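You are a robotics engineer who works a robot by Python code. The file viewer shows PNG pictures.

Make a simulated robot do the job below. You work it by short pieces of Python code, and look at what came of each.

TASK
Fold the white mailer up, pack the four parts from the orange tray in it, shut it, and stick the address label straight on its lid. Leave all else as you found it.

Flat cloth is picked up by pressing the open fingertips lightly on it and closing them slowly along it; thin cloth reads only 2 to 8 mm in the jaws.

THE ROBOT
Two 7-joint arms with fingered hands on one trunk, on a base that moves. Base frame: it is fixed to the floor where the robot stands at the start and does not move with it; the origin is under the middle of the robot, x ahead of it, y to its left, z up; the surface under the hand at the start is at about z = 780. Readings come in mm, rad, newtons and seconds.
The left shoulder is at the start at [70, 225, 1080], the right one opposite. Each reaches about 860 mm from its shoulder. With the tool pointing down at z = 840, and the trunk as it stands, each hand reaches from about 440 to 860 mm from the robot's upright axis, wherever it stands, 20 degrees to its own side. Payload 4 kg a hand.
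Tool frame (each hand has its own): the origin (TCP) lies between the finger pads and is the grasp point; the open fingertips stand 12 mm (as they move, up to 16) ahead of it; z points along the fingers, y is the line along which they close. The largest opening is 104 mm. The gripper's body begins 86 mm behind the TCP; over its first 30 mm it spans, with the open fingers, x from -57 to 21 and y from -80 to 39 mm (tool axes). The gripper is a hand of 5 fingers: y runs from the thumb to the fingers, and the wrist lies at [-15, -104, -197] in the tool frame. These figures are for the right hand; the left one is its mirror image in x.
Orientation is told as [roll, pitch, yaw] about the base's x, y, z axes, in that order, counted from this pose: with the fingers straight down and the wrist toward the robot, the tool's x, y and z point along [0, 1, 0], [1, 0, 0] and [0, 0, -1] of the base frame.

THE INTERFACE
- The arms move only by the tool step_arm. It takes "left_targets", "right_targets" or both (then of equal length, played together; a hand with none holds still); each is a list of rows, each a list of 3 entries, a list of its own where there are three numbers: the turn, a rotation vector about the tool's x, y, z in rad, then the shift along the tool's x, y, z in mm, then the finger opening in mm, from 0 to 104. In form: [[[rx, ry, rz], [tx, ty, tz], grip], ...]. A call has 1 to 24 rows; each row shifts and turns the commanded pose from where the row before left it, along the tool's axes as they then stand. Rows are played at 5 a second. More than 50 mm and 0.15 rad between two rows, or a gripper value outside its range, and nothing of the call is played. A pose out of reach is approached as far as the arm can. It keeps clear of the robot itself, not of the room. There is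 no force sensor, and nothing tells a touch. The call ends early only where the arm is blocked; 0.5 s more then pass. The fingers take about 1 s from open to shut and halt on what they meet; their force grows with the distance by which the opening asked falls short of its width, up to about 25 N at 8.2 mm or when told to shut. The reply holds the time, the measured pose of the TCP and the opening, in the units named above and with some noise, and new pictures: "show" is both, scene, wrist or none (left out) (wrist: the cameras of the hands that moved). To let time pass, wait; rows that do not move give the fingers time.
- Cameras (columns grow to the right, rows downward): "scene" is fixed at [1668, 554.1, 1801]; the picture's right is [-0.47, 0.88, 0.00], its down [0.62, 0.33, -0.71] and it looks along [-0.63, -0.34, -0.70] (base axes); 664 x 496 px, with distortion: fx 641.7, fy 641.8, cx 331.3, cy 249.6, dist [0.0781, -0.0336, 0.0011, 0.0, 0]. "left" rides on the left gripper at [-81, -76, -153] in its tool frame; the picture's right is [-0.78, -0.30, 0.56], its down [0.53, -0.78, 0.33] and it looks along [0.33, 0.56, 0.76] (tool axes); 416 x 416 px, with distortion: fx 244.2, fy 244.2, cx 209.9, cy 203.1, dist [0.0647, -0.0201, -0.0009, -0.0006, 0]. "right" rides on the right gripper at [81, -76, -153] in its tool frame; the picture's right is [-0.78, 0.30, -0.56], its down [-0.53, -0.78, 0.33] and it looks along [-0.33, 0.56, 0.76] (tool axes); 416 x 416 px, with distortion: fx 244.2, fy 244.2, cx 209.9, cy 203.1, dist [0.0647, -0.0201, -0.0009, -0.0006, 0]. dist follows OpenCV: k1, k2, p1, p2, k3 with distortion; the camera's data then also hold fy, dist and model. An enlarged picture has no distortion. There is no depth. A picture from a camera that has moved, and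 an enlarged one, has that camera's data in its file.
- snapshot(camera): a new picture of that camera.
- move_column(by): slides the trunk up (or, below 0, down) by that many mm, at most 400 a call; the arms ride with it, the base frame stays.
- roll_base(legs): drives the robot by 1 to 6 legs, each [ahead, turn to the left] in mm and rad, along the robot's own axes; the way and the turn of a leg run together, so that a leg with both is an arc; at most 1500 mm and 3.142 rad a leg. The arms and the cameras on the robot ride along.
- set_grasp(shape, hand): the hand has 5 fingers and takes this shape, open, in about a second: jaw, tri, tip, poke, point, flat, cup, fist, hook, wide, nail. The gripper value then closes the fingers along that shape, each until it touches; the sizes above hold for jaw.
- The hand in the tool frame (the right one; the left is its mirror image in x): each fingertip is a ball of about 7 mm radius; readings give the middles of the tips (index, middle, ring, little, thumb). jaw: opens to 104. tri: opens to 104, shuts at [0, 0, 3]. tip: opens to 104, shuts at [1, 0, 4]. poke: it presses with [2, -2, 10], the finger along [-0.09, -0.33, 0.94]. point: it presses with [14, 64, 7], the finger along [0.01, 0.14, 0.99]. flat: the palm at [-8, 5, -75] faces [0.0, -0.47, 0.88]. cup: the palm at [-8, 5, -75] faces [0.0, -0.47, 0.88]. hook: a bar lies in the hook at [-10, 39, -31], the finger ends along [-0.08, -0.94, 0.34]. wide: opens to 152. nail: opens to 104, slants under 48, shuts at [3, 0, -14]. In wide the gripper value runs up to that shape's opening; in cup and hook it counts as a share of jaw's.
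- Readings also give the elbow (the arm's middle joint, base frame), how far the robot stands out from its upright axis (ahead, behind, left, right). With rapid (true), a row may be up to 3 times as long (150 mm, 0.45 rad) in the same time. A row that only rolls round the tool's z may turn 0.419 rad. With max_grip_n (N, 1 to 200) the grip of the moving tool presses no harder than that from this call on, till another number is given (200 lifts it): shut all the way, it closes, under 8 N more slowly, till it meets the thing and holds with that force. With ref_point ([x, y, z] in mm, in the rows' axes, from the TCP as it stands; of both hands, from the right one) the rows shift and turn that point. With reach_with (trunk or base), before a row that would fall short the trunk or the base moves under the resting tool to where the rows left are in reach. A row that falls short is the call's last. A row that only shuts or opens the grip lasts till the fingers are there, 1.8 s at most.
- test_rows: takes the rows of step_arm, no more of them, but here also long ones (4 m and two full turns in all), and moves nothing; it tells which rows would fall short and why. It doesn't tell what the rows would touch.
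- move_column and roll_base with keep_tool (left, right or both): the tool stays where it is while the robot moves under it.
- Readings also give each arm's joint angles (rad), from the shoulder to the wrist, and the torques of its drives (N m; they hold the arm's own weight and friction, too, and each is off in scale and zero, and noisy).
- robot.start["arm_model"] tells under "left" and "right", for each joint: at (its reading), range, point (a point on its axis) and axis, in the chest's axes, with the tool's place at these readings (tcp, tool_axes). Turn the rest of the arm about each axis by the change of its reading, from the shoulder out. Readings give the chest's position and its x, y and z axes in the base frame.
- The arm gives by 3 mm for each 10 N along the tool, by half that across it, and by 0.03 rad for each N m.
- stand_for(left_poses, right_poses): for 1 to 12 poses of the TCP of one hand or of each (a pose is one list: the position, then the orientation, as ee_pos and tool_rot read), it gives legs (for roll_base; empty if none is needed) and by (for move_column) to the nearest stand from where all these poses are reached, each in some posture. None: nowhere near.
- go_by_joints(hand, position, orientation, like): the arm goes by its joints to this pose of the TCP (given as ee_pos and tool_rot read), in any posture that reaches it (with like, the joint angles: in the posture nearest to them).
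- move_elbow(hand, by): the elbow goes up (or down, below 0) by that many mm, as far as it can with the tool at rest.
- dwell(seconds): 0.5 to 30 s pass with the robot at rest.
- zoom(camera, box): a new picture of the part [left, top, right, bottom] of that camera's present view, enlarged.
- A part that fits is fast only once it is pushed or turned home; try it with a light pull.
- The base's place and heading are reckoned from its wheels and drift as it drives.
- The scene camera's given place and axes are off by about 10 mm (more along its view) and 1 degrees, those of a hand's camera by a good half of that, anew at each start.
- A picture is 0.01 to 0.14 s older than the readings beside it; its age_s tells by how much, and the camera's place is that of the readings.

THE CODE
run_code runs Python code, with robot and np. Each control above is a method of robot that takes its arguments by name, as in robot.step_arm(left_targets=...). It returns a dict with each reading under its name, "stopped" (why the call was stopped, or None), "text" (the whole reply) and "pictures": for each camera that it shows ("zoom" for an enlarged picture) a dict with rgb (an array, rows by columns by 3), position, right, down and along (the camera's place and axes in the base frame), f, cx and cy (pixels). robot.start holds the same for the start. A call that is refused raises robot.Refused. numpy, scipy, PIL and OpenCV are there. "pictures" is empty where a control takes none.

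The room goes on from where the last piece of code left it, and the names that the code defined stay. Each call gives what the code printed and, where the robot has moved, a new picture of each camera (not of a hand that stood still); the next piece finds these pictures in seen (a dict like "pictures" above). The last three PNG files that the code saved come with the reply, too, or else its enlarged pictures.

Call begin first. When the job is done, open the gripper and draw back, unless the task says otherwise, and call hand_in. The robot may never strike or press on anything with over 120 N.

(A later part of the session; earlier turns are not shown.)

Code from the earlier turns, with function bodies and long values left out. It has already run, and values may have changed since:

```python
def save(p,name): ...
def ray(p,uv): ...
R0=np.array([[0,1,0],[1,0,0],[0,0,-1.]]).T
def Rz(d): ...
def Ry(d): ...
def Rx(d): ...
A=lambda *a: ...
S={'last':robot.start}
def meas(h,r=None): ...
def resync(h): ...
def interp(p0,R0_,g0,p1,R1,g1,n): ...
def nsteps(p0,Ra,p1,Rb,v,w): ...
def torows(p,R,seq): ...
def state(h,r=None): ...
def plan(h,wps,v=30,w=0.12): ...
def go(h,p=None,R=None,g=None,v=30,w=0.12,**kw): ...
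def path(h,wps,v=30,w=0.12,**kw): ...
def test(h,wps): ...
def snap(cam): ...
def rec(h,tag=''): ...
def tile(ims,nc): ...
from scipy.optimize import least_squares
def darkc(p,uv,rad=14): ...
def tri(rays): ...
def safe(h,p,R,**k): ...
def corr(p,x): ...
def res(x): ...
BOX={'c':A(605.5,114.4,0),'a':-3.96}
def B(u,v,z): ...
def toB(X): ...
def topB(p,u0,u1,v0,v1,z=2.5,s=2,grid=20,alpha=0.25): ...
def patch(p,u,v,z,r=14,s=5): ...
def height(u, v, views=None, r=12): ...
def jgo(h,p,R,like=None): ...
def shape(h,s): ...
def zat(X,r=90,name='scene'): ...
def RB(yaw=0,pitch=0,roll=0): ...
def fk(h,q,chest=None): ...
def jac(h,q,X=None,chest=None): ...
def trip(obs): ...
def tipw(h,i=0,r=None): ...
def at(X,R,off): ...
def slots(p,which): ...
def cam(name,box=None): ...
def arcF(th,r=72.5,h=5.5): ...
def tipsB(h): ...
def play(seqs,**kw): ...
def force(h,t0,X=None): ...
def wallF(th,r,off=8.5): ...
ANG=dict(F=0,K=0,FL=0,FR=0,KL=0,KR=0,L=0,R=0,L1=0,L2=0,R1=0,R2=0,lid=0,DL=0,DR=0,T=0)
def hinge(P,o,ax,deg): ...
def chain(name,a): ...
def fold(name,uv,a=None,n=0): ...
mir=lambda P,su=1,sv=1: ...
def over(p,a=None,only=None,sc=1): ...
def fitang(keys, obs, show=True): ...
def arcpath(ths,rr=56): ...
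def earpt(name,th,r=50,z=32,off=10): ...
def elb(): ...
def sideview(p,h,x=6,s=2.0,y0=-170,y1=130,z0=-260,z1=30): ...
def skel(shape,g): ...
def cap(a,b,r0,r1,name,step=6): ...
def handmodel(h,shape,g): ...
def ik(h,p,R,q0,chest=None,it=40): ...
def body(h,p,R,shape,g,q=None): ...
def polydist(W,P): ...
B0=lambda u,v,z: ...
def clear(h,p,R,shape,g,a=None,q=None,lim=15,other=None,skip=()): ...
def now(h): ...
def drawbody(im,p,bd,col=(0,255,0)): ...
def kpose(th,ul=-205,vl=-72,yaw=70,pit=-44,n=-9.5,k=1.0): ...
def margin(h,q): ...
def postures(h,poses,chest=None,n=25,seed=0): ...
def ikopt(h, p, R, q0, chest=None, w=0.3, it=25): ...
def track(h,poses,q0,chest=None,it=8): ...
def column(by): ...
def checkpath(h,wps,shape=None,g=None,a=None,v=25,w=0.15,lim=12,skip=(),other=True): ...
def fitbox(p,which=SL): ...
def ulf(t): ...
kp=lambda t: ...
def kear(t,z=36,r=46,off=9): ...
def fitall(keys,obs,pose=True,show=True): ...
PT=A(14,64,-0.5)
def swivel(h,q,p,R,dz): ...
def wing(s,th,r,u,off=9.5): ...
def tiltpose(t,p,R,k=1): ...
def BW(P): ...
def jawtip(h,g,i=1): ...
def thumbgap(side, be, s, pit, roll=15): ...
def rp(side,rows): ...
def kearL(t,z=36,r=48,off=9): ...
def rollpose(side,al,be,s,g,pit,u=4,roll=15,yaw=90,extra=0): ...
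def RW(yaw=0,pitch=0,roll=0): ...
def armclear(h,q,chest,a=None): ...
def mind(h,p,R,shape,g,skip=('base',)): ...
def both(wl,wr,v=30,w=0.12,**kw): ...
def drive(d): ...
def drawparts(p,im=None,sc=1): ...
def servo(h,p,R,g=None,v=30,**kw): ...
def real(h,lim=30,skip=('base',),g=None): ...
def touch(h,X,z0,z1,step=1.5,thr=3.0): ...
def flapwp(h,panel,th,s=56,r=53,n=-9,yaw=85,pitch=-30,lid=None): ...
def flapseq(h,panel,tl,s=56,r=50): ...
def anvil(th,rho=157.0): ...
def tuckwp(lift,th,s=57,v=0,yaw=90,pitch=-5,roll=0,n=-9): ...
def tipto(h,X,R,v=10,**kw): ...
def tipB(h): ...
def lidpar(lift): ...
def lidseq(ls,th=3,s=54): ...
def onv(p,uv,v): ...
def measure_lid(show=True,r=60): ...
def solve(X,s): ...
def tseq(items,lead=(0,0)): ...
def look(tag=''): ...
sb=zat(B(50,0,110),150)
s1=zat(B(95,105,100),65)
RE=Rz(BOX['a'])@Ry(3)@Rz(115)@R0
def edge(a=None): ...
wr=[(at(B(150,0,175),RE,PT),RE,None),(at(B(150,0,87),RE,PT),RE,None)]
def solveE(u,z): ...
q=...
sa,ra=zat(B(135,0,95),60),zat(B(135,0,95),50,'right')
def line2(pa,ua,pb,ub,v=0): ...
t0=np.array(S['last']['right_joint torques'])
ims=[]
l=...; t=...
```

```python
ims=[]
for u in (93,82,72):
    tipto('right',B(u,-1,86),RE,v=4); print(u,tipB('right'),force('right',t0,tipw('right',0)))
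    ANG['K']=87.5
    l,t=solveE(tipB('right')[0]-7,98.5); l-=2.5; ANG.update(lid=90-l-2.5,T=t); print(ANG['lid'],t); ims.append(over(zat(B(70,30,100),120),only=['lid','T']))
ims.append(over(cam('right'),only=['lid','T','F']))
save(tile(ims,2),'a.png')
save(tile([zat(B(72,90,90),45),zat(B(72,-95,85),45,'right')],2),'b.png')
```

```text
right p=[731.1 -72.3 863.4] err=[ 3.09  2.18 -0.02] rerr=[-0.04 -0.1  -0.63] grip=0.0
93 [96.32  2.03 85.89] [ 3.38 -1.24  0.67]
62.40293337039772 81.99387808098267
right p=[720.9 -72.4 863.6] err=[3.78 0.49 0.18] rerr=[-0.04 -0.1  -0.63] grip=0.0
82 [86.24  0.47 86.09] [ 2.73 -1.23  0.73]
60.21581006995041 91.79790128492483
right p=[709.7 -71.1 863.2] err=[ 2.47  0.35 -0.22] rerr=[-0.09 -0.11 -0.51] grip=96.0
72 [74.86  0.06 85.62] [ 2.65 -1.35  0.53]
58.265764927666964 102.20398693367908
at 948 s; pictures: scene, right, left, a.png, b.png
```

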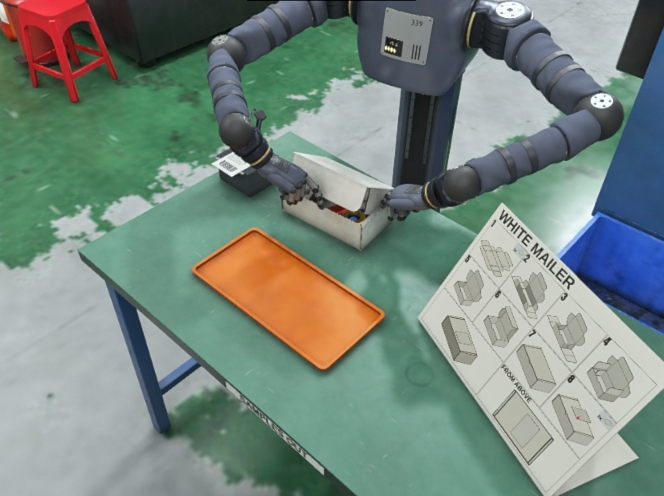

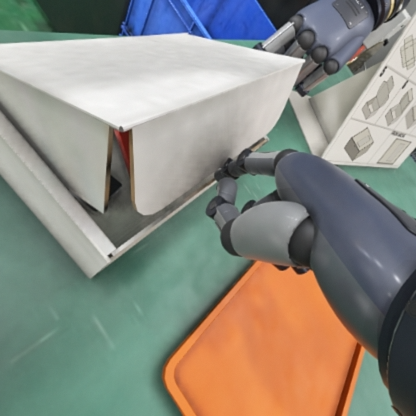

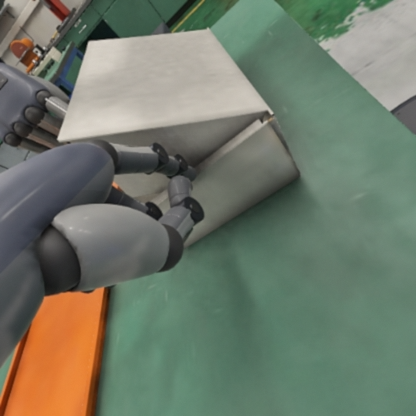

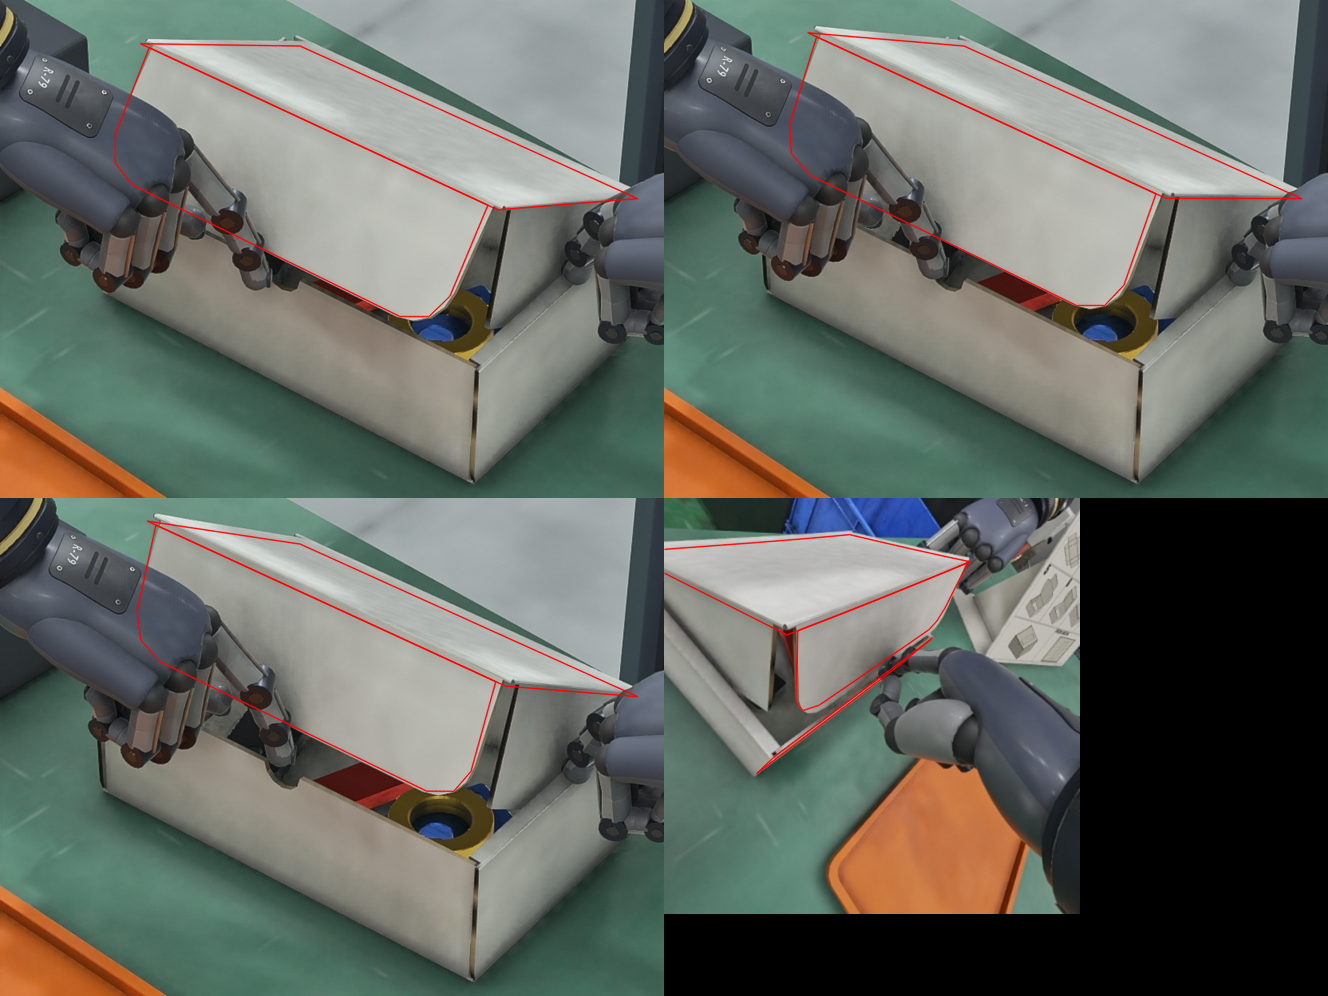

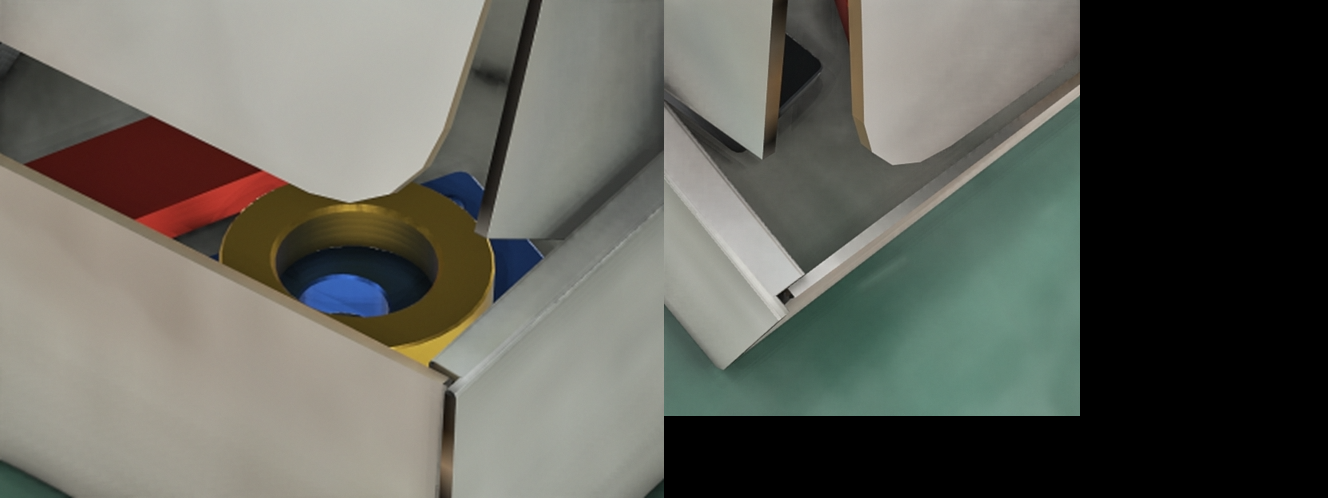

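```python
ims=[]
for z in (98,110):
    tipto('right',B(72,-1,z),RE,v=4); robot.dwell(seconds=0.5); print(z,tipB('right'),force('right',t0,tipw('right',0)))
    ims.append(over(zat(B(70,30,100),120),only=['lid','T'])); ims.append(over(cam('right'),only=['lid','T','F']))
save(tile(ims,2),'a.png')
```

```text
right p=[710.3 -70.  876.7] err=[3.07 1.45 1.28] rerr=[-0.09 -0.11 -0.4 ] grip=0.0
98 [75.19  1.16 99.12] [ 2.06 -0.7   0.33]
right p=[708.7 -69.5 887.2] err=[ 1.47  1.95 -0.22] rerr=[ 0.04  0.04 -0.34] grip=96.3
110 [ 73.49   1.38 109.84] [ 1.64 -0.58 -0.36]
at 951 s; pictures: scene, right, a.png
```

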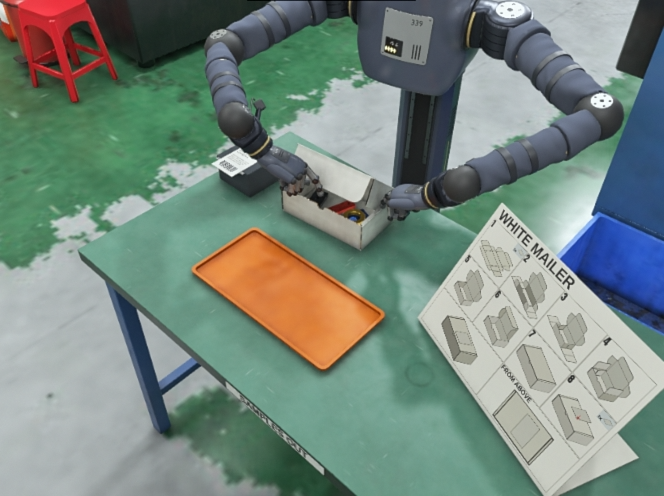

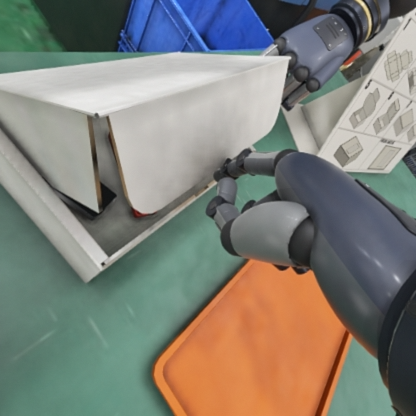

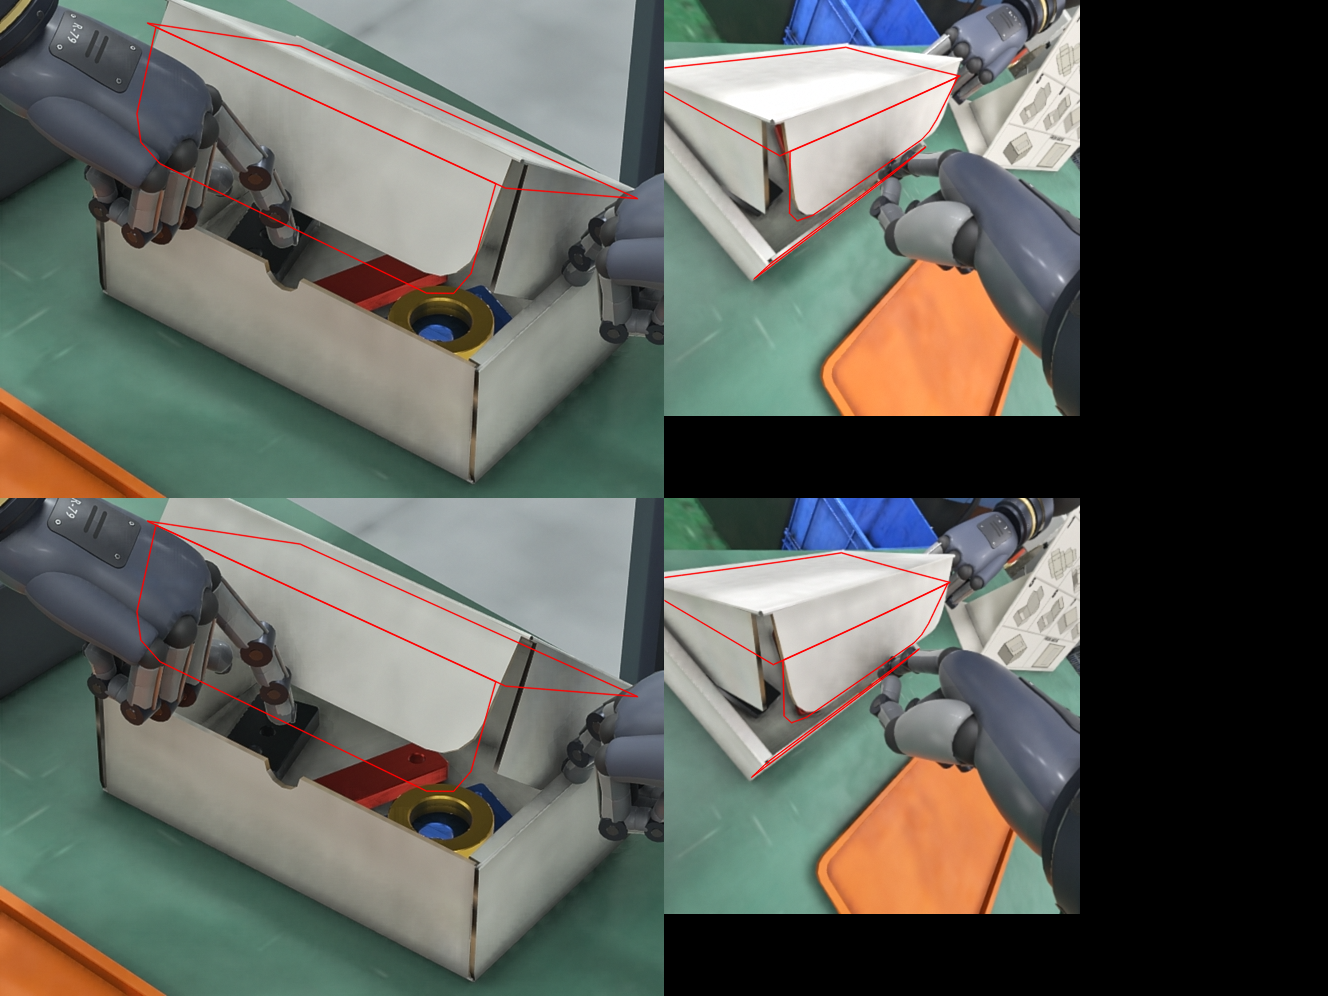

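```python
RE2=Rz(BOX['a'])@Ry(-18)@Rz(115)@R0
print(S['last']['right_fingertips'])
print(clear('right',at(B(77,0,91),RE2,PT),RE2,'point',0,ANG,None,14))
tipto('right',B(72,-1,91),RE,v=5)
go('right',at(B(75.5,-1,91),RE2,PT),RE2,v=5,w=0.06); print(tipB('right'))
ims=[over(zat(B(70,30,100),120),only=['lid','T']),over(cam('right'),only=['lid','T','F'])]
path('right',[(at(B(75,v,91),RE2,PT),RE2,None) for v in (9,-9,0)],v=5); print(tipB('right'))
ims+=[over(zat(B(70,30,100),120),only=['lid','T']),over(cam('right'),only=['lid','T','F'])]
save(tile(ims,2),'a.png')
```

```text
[[14.1, 61.8, 0.3], [-9.5, -7.5, -56.5], [-25.3, -9.9, -62.9], [-37.4, -10.0, -66.8], [18.5, 31.3, -26.7]]
F:idx3=7 T:idx3=-1
right p=[709.  -70.8 868.5] err=[1.77 0.65 0.08] rerr=[ 0.02  0.1  -0.34] grip=96.3
right p=[711.  -70.5 884.1] err=[2.   1.21 1.3 ] rerr=[-0.07 -0.17 -0.07] grip=0.0
[77.41  0.52 92.13]
right p=[709.6 -69.2 884.1] err=[0.95 1.45 1.3 ] rerr=[-0.09 -0.12  0.1 ] grip=96.2
[75.67  1.49 92.15]
at 957 s; pictures: scene, right, a.png
```

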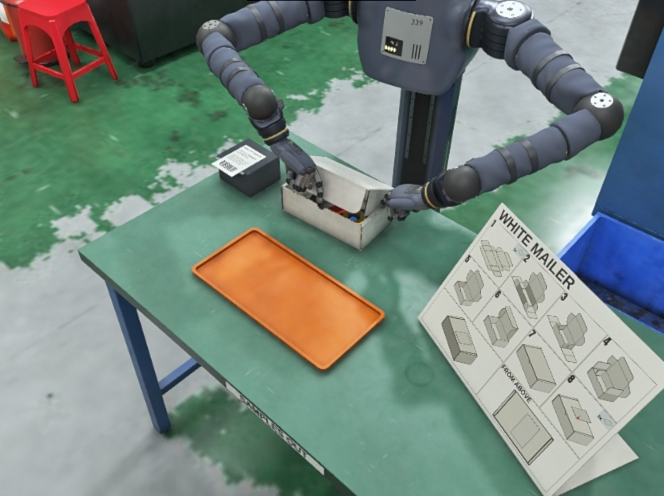

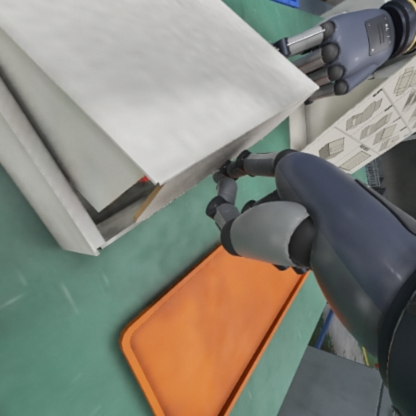

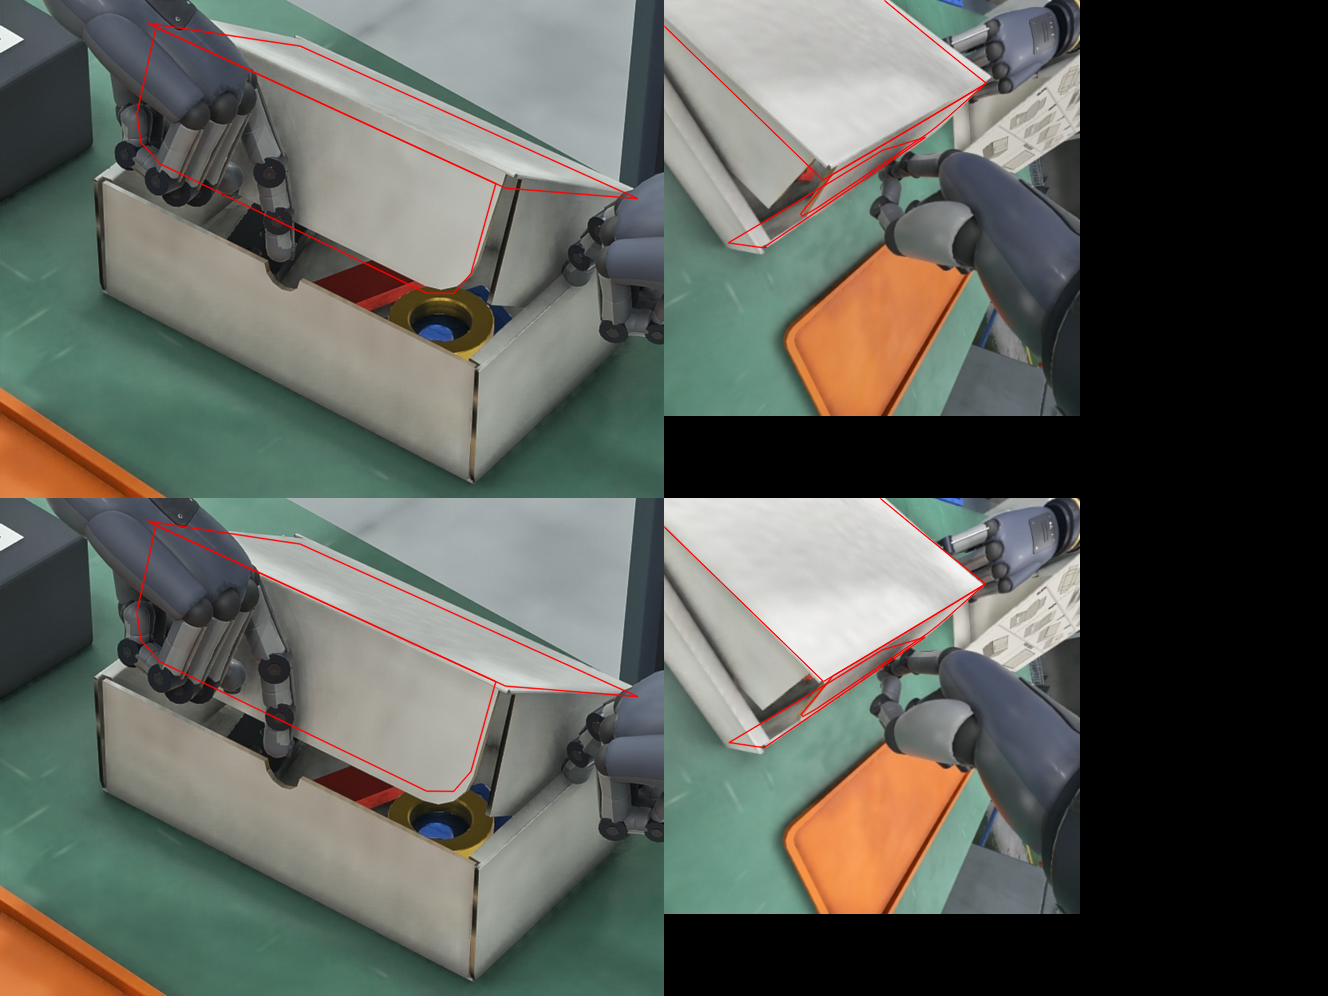

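```python
ims=[]
for z0,z1,u in ((91,96,73),(96,100,72)):
    path('right',[(at(B(u,v,z),RE2,PT),RE2,None) for v,z in zip((12,-12,12,-12,0),np.linspace(z0,z1,6)[1:])],v=6); print(tipB('right'))
    ims+=[over(zat(B(70,30,100),120),only=['lid','T']),over(cam('right'),only=['lid','T','F'])]
save(tile(ims,2),'a.png')
```

```text
right p=[706.2 -68.7 888.7] err=[-0.47  1.66  0.9 ] rerr=[-0.06 -0.23  0.23] grip=96.2
[72.14  1.42 96.72]
right p=[706.5 -70.1 892.4] err=[0.82 0.12 0.6 ] rerr=[-0.06 -0.23  0.23] grip=96.2
[ 72.64   0.08 100.42]
at 966 s; pictures: scene, right, left, a.png
```

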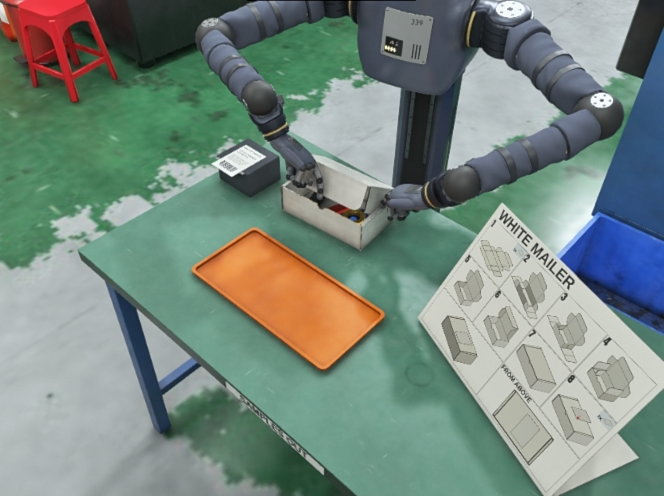

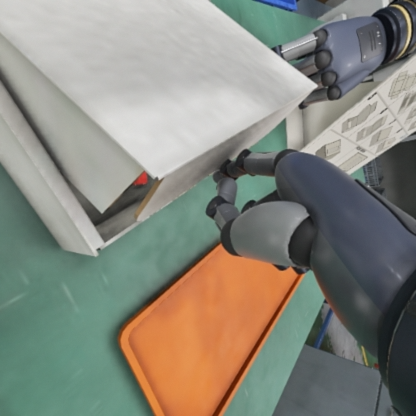

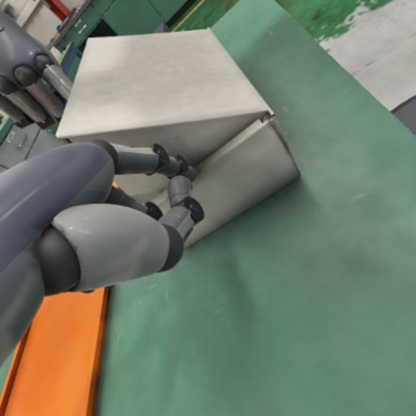

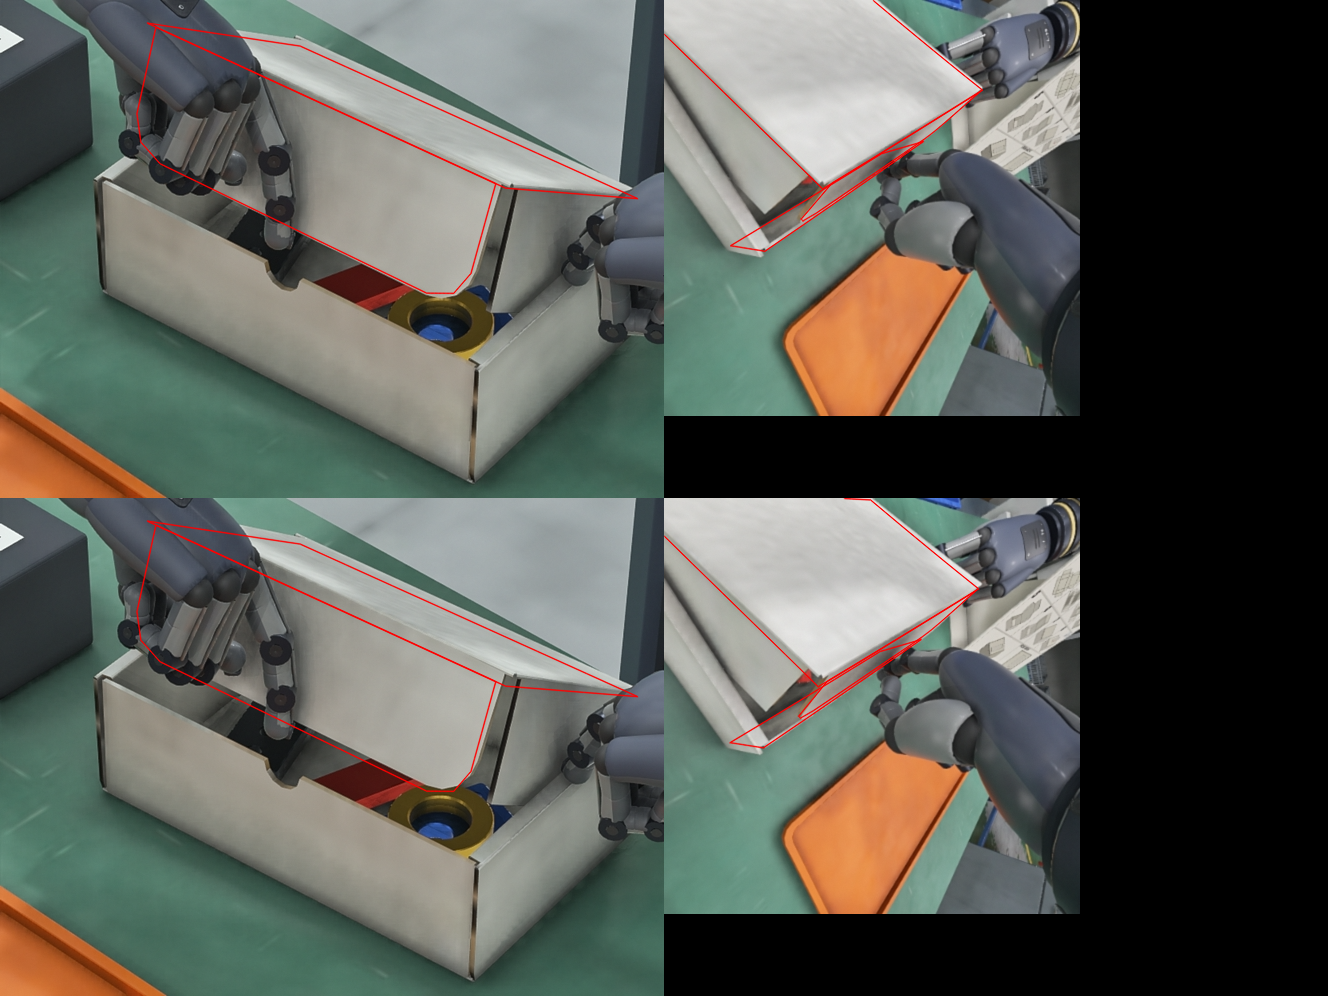

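```python
path('right',[(at(B(90,0,101),RE2,PT),RE2,None),(at(B(112,0,102),RE2,PT),RE2,None)],v=6); robot.dwell(seconds=0.5)
sb=zat(B(70,30,100),120); rb=cam('right')
save(tile([over(sb,only=['lid','T']),over(rb,only=['lid','T','F'])],2),'a.png')
```

```text
right p=[745.9 -75.7 895. ] err=[0.64 0.28 1.2 ] rerr=[ 0.06 -0.02  0.2 ] grip=0.2
at 969 s; pictures: scene, right, a.png
```

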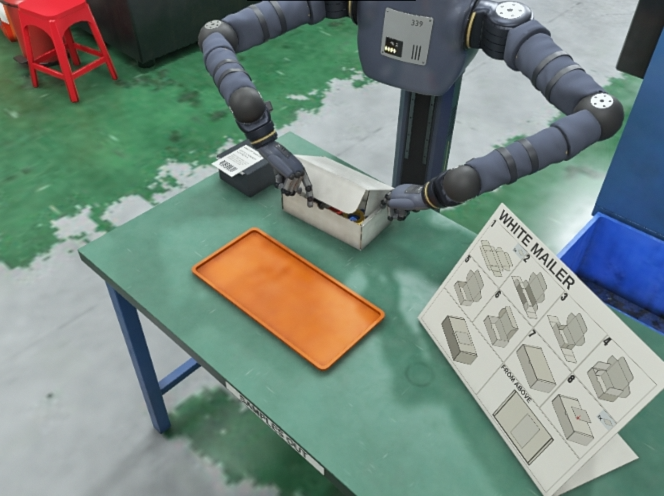

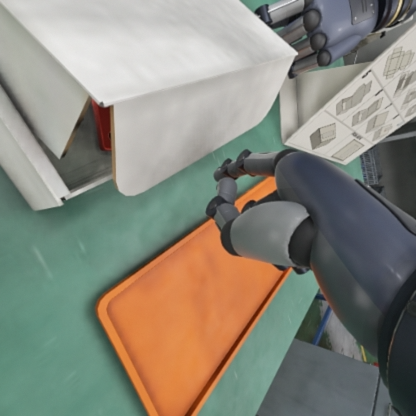

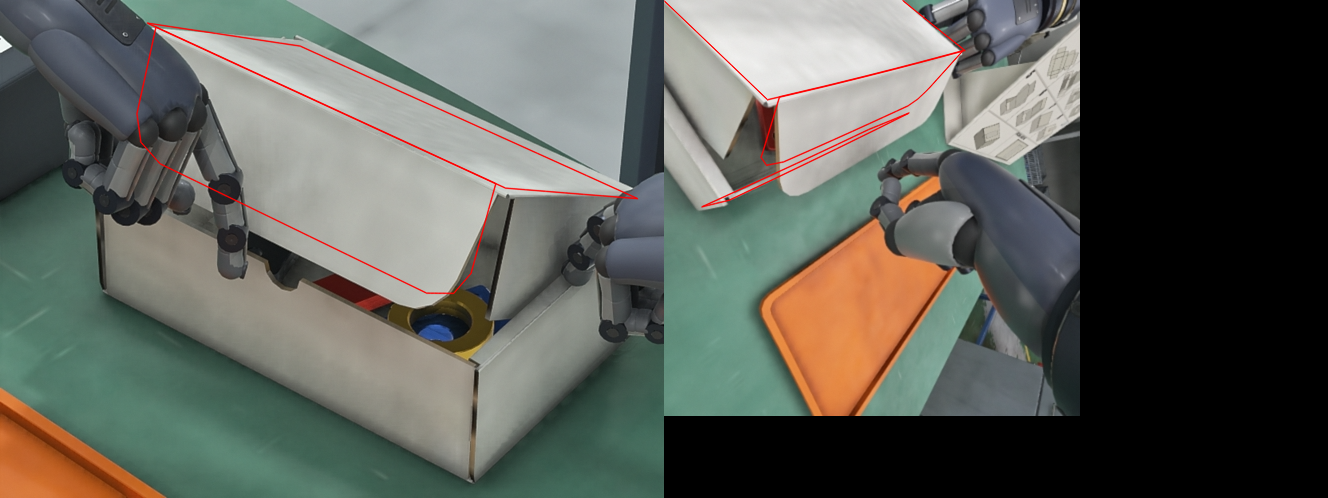

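```python
ANG.update(K=88,lid=60,T=82)
fitall(['lid','T'],[(sb,'lid',(-299,107.5),-1.5,(506,194)),(sb,'T',(-358,96),-1.5,(440,302)),(sb,'T',(-364,82),-1.5,(405,306)),(rb,'lid',(-299,-107.5),-1.5,(770-664,105)),(rb,'T',(-345,-102),-1.5,(780-664,181)),(rb,'T',(-364,-82),-1.5,(802-664,195))],pose=False)
print(edge()); L0=180-ANG['K']-ANG['lid']; T0=ANG['T']; print(L0,T0)
RF=Rz(BOX['a'])@Ry(20)@Rz(100)@R0
def fw(l,th,s=44,n=-9):
    a=dict(ANG,lid=180-ANG['K']-l,T=th); X=BW(fold('T',[(-299-s,0)],a,n))[0]; return at(X,RF,PT),RF,a,X
for l,th,n in ((L0,T0,-20),(L0,T0,-9),(30,95,-9),(28,102,-9),(22,101,-9),(19,100,-9)):
    p,R,a,X=fw(l,th,n=n); print(round(l),round(th),toB(X).round(1),edge(a).round(1),clear('right',p,R,'point',0,a,None,10))
wr=[(at(B(120,0,125),RF,PT),RF,None),fw(L0,T0,n=-20)[:2]+(None,)]
checkpath('right',wr,lim=10)
path('right',wr,v=12); print(tipB('right'))
sb=zat(B(70,30,100),120); rb=cam('right')
save(tile([over(sb,only=['lid','T']),over(rb,only=['lid','T','F'])],2),'a.png')
```

```text
box [604.39  -2.82] -8.29 {'lid': 59.3, 'T': 83.7} res mm [-1.7 -0.2 -4.7  0.6 -1.9 -1.3 -1.1  0.7 -0.7  0.4  1.  -5. ]
[ 87.21   0.   104.81]
32.66434077299689 83.73381721309805
33 84 [ 89.6   0.  133.7] [ 87.2   0.  104.8] 
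33 84 [ 81.   -0.  126.8] [ 87.2   0.  104.8] T:idx3=0
30 95 [ 76.7   0.  113.4] [77.4  0.  90.5] T:idx3=0
28 102 [ 73.3   0.  105.1] [70.4 -0.  82.4] T:idx3=0
22 101 [76.3 -0.  89.3] [71.5 -0.  67. ] F:idx3=5 T:idx3=0
19 100 [77.6 -0.  81.4] [72.  -0.  59.3] F:idx3=-3 T:idx3=0
  end q [ 1.31  0.47 -1.31  1.12  2.06 -1.45 -0.9 ] elbow [ 526.51 -356.65 1075.57]
   every row is in reach
right p=[705.6 -78.9 906.4] err=[-1.68  0.15  1.67] rerr=[-0.25  0.04  0.1 ] grip=0.2
[ 87.79  -0.1  135.12]
at 971 s; pictures: scene, right, a.png
```

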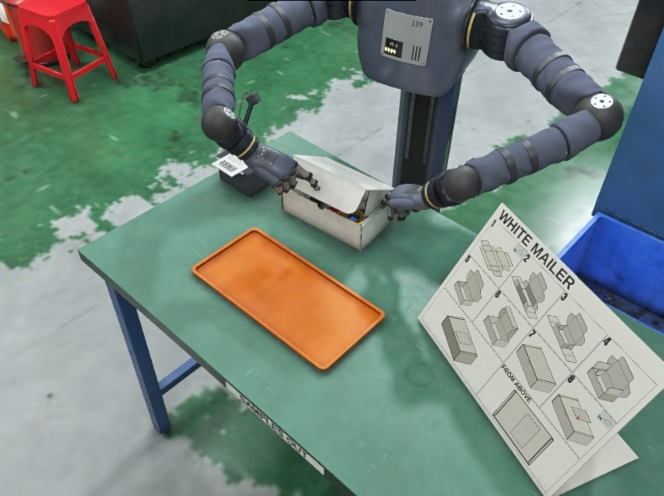

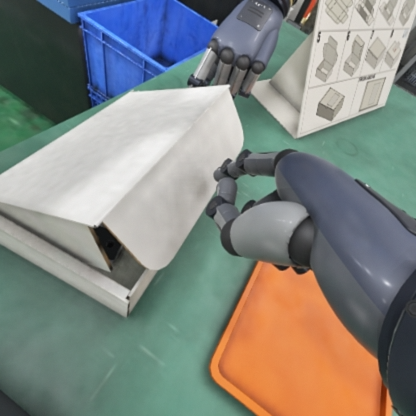

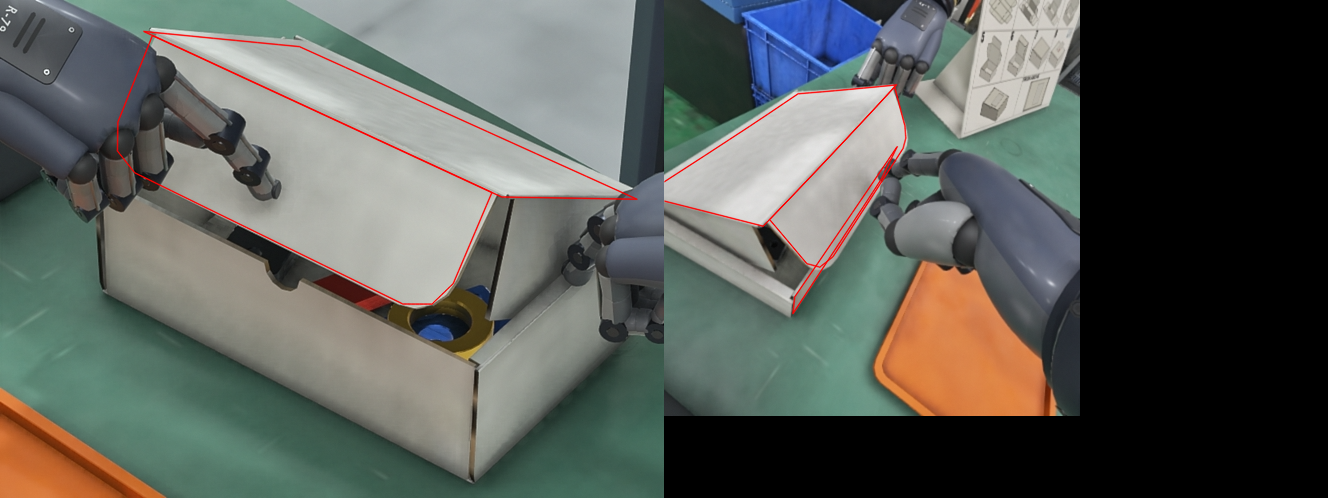

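```python
def fseq(items,lead=-1.5): return [(fw(l,th,s)[0]+Rz(BOX['a'])@A(lead,0,-1),RF,None) for l,th,s in items]
path('right',fseq([(L0,T0,44),(31.5,94,43),(30,104.5,42)]),v=5); print(tipB('right'))
ANG.update(lid=92-30,T=104)
sb=zat(B(70,30,100),120); rb=cam('right'); r2=zat(B(72,-95,85),45,'right'); s2=zat(B(72,90,90),45)
save(tile([over(sb,only=['lid','T']),over(rb,only=['lid','T','F']),s2,r2],2),'a.png'); print(edge())
```

```text
right p=[687.7 -75.1 883.5] err=[1.41 0.89 2.1 ] rerr=[-0.2   0.04 -0.24] grip=95.9
[ 69.89   1.21 112.28]
[67.89 -0.   86.97]
at 973 s; pictures: scene, right, a.png
```

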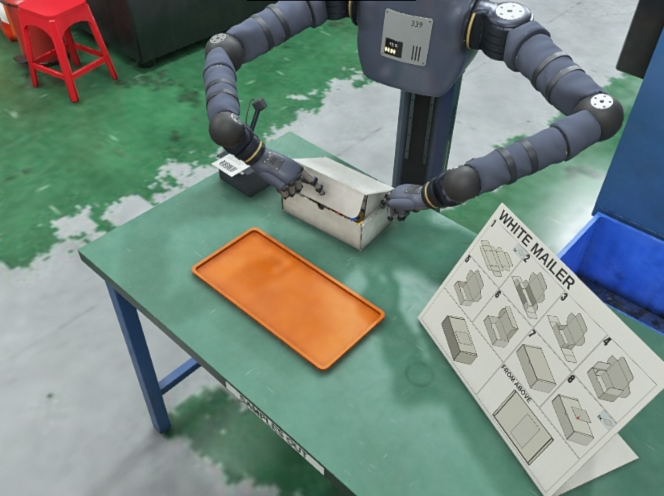

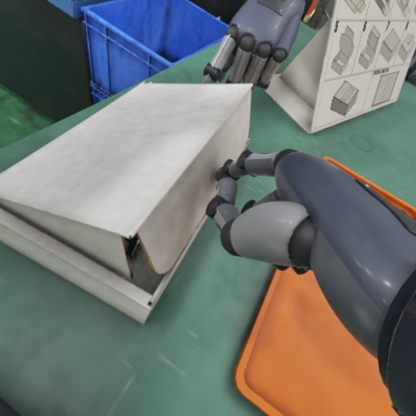

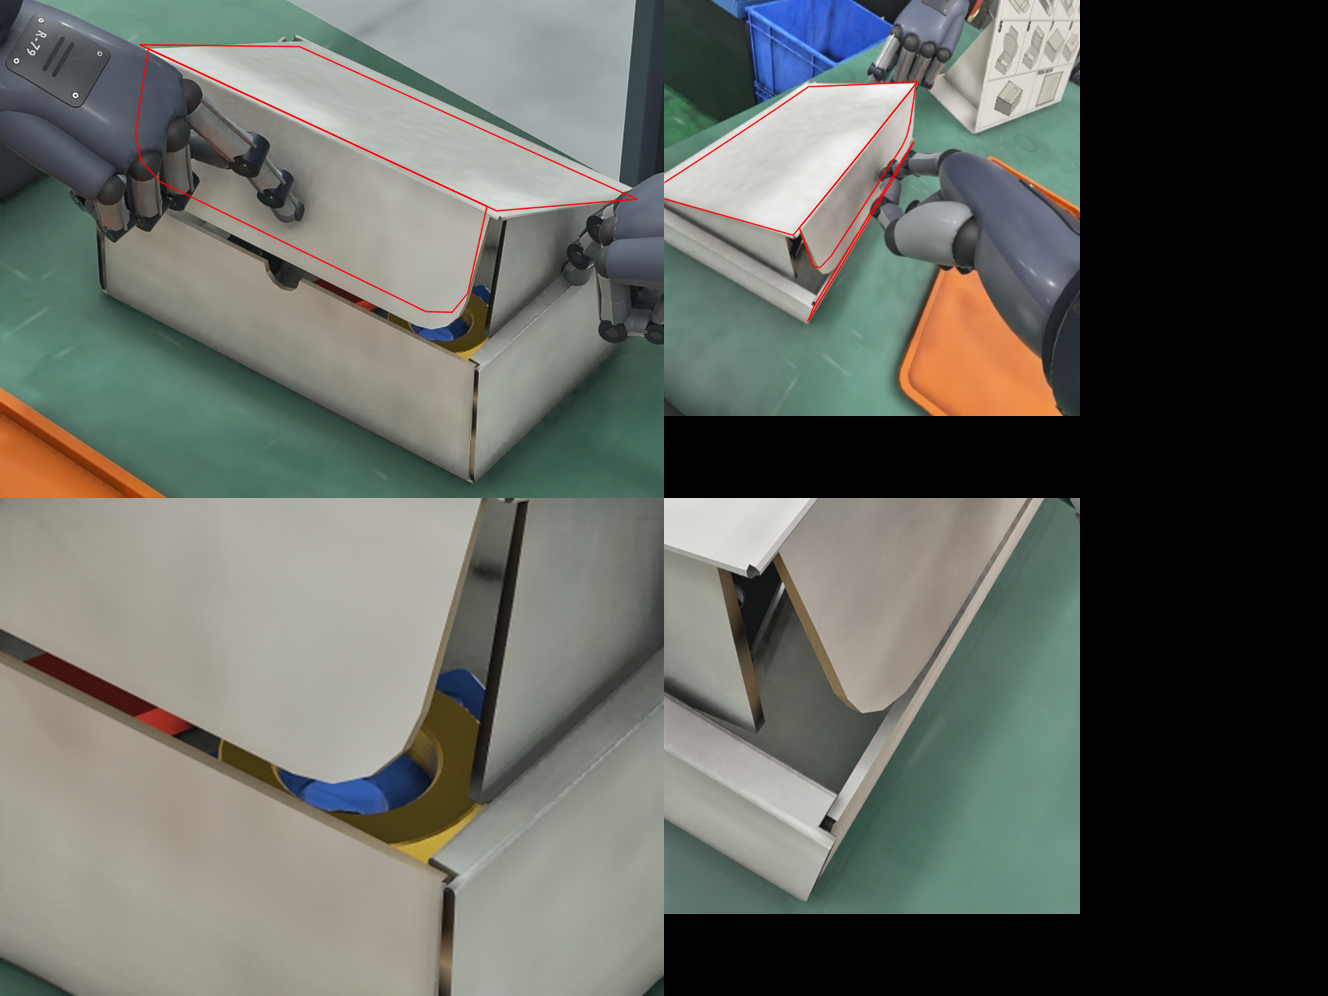

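```python
path('right',fseq([(29,107,41),(25,106.5,41),(22,105,41),(20,104,41)]),v=4); print(tipB('right'))
ANG.update(lid=92-20,T=102)
sb=zat(B(70,30,100),120); rb=cam('right'); r2=zat(B(72,-95,75),45,'right'); s2=zat(B(72,90,80),45)
save(tile([over(sb,only=['lid','T']),over(rb,only=['lid','T','F']),s2,r2],2),'a.png'); print(edge())
```

```text
right p=[692.1 -75.3 857.9] err=[1.53 1.31 1.8 ] rerr=[-0.2   0.04 -0.19] grip=0.0
[74.21  1.63 86.68]
[70.   -0.   61.55]
at 975 s; pictures: scene, right, left, a.png
```

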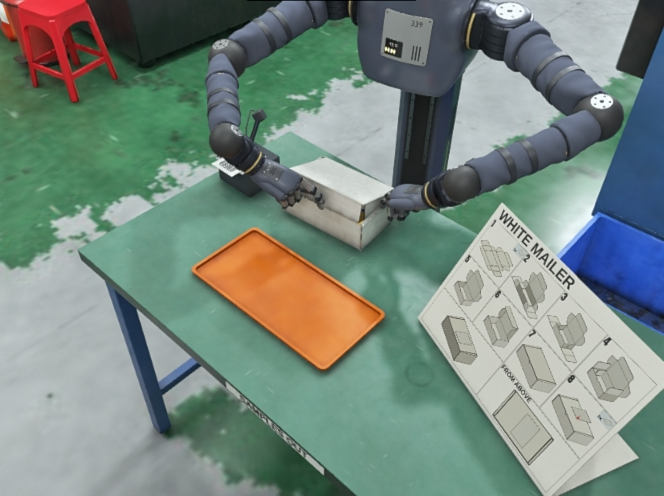

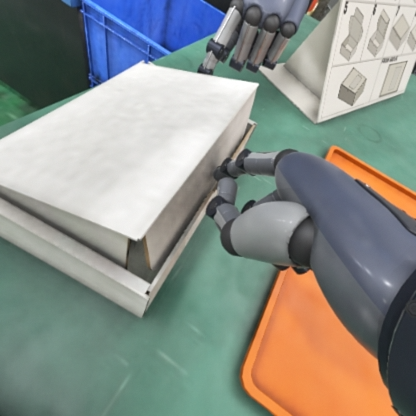

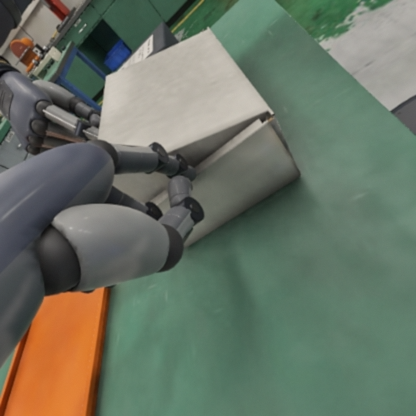

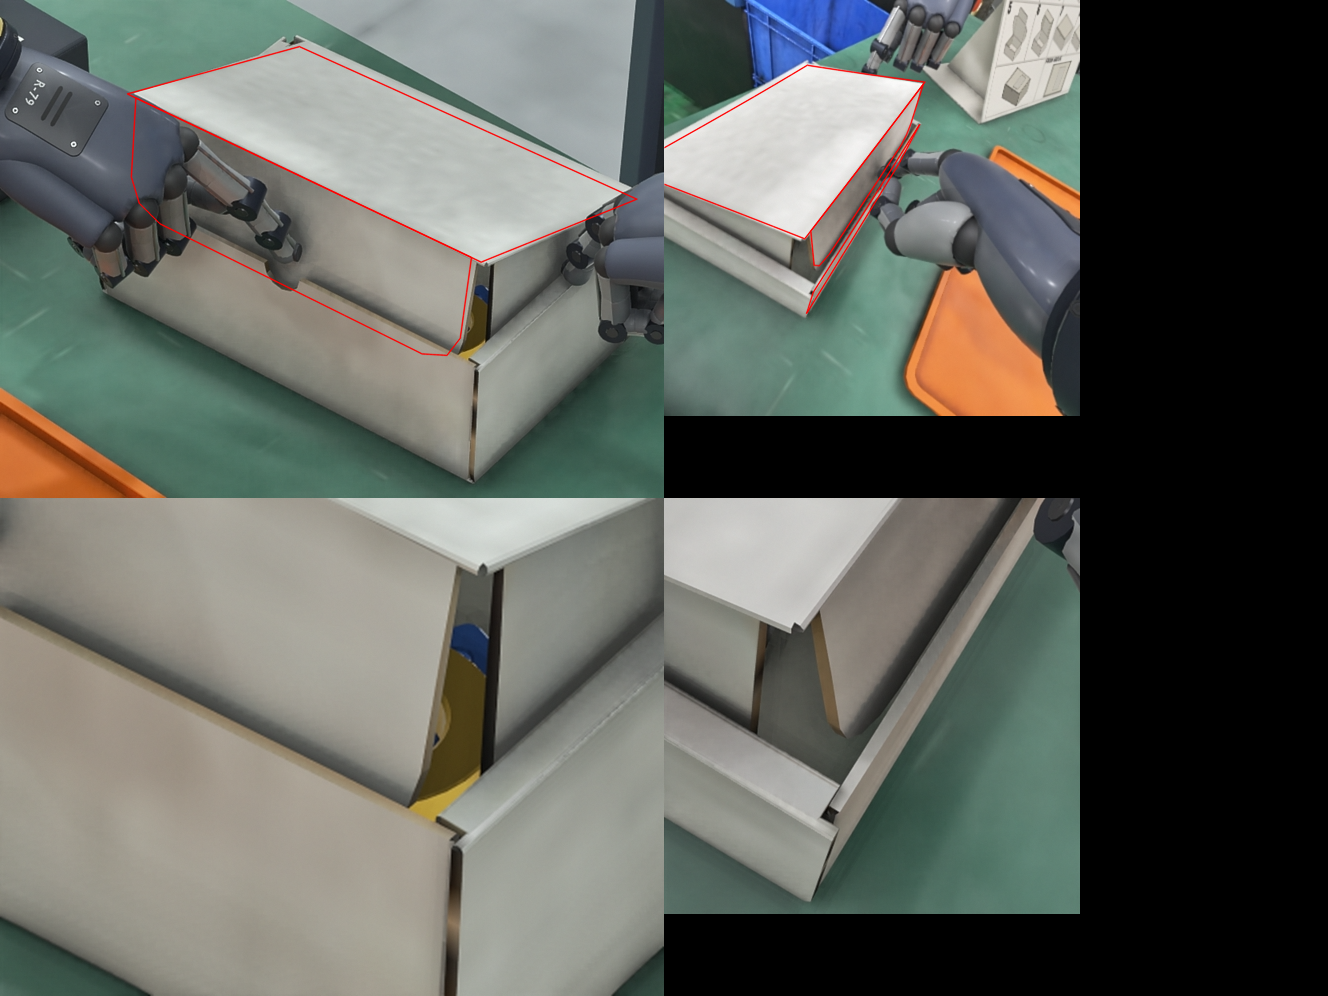

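```python
go('right',at(B(92,0,92),RF,PT),RF,v=6)
RL=RB(95,-5,0)
def lw(l,s=128,n=-9):
    a=dict(ANG,lid=180-ANG['K']-l); return at(BW(fold('lid',[(-150-s,0)],a,n))[0],RL,PT),RL,None
path('right',[(at(B(92,0,150),RF,PT),RF,None),lw(20,128,-28)],v=20)
s0=zat(B(70,30,100),120)
t0=np.array(S['last']['right_joint torques'])
path('right',[lw(20),lw(14),lw(8),lw(4)],v=6); print(tipB('right'),force('right',t0,tipw('right',0)))
s1=zat(B(70,30,100),120); t1=np.array(S['last']['right_joint torques'])
for l in (2,0.5,-1):
    path('right',[lw(l)],v=4); print(l,tipB('right'),force('right',t1,tipw('right',0)))
save(tile([s0,s1,zat(B(70,30,100),120),zat(B(72,105,75),35)],2),'a.png')
```

```text
right p=[708.8 -79.2 866.9] err=[-0.88  0.2   3.89] rerr=[-0.03  0.1   0.22] grip=0.0
right p=[645.4 -71.4 920.2] err=[-0.62  0.39  1.23] rerr=[-0.07  0.   -0.25] grip=0.0
right p=[662.5 -74.7 867.8] err=[ 0.29 -0.55  1.01] rerr=[ 0.04 -0.   -0.14] grip=0.0
[48.51 -0.46 93.92] [-0.01  0.88 -0.06]
right p=[663.8 -74.2 863.8] err=[1.05 0.03 1.46] rerr=[ 0.04 -0.   -0.14] grip=96.1
2 [49.73  0.22 89.92] [ 0.39  0.35 -0.4 ]
right p=[663.3 -72.5 861. ] err=[0.25 1.78 2.  ] rerr=[ 0.04 -0.   -0.14] grip=96.1
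0.5 [48.99  1.83 87.12] [ 0.06  0.13 -0.68]
right p=[663.8 -73.4 857.6] err=[0.53 0.91 1.96] rerr=[ 0.04 -0.   -0.14] grip=96.1
-1 [49.61  1.02 83.72] [ 0.18  0.29 -0.63]
at 983 s; pictures: scene, right, left, a.png
```

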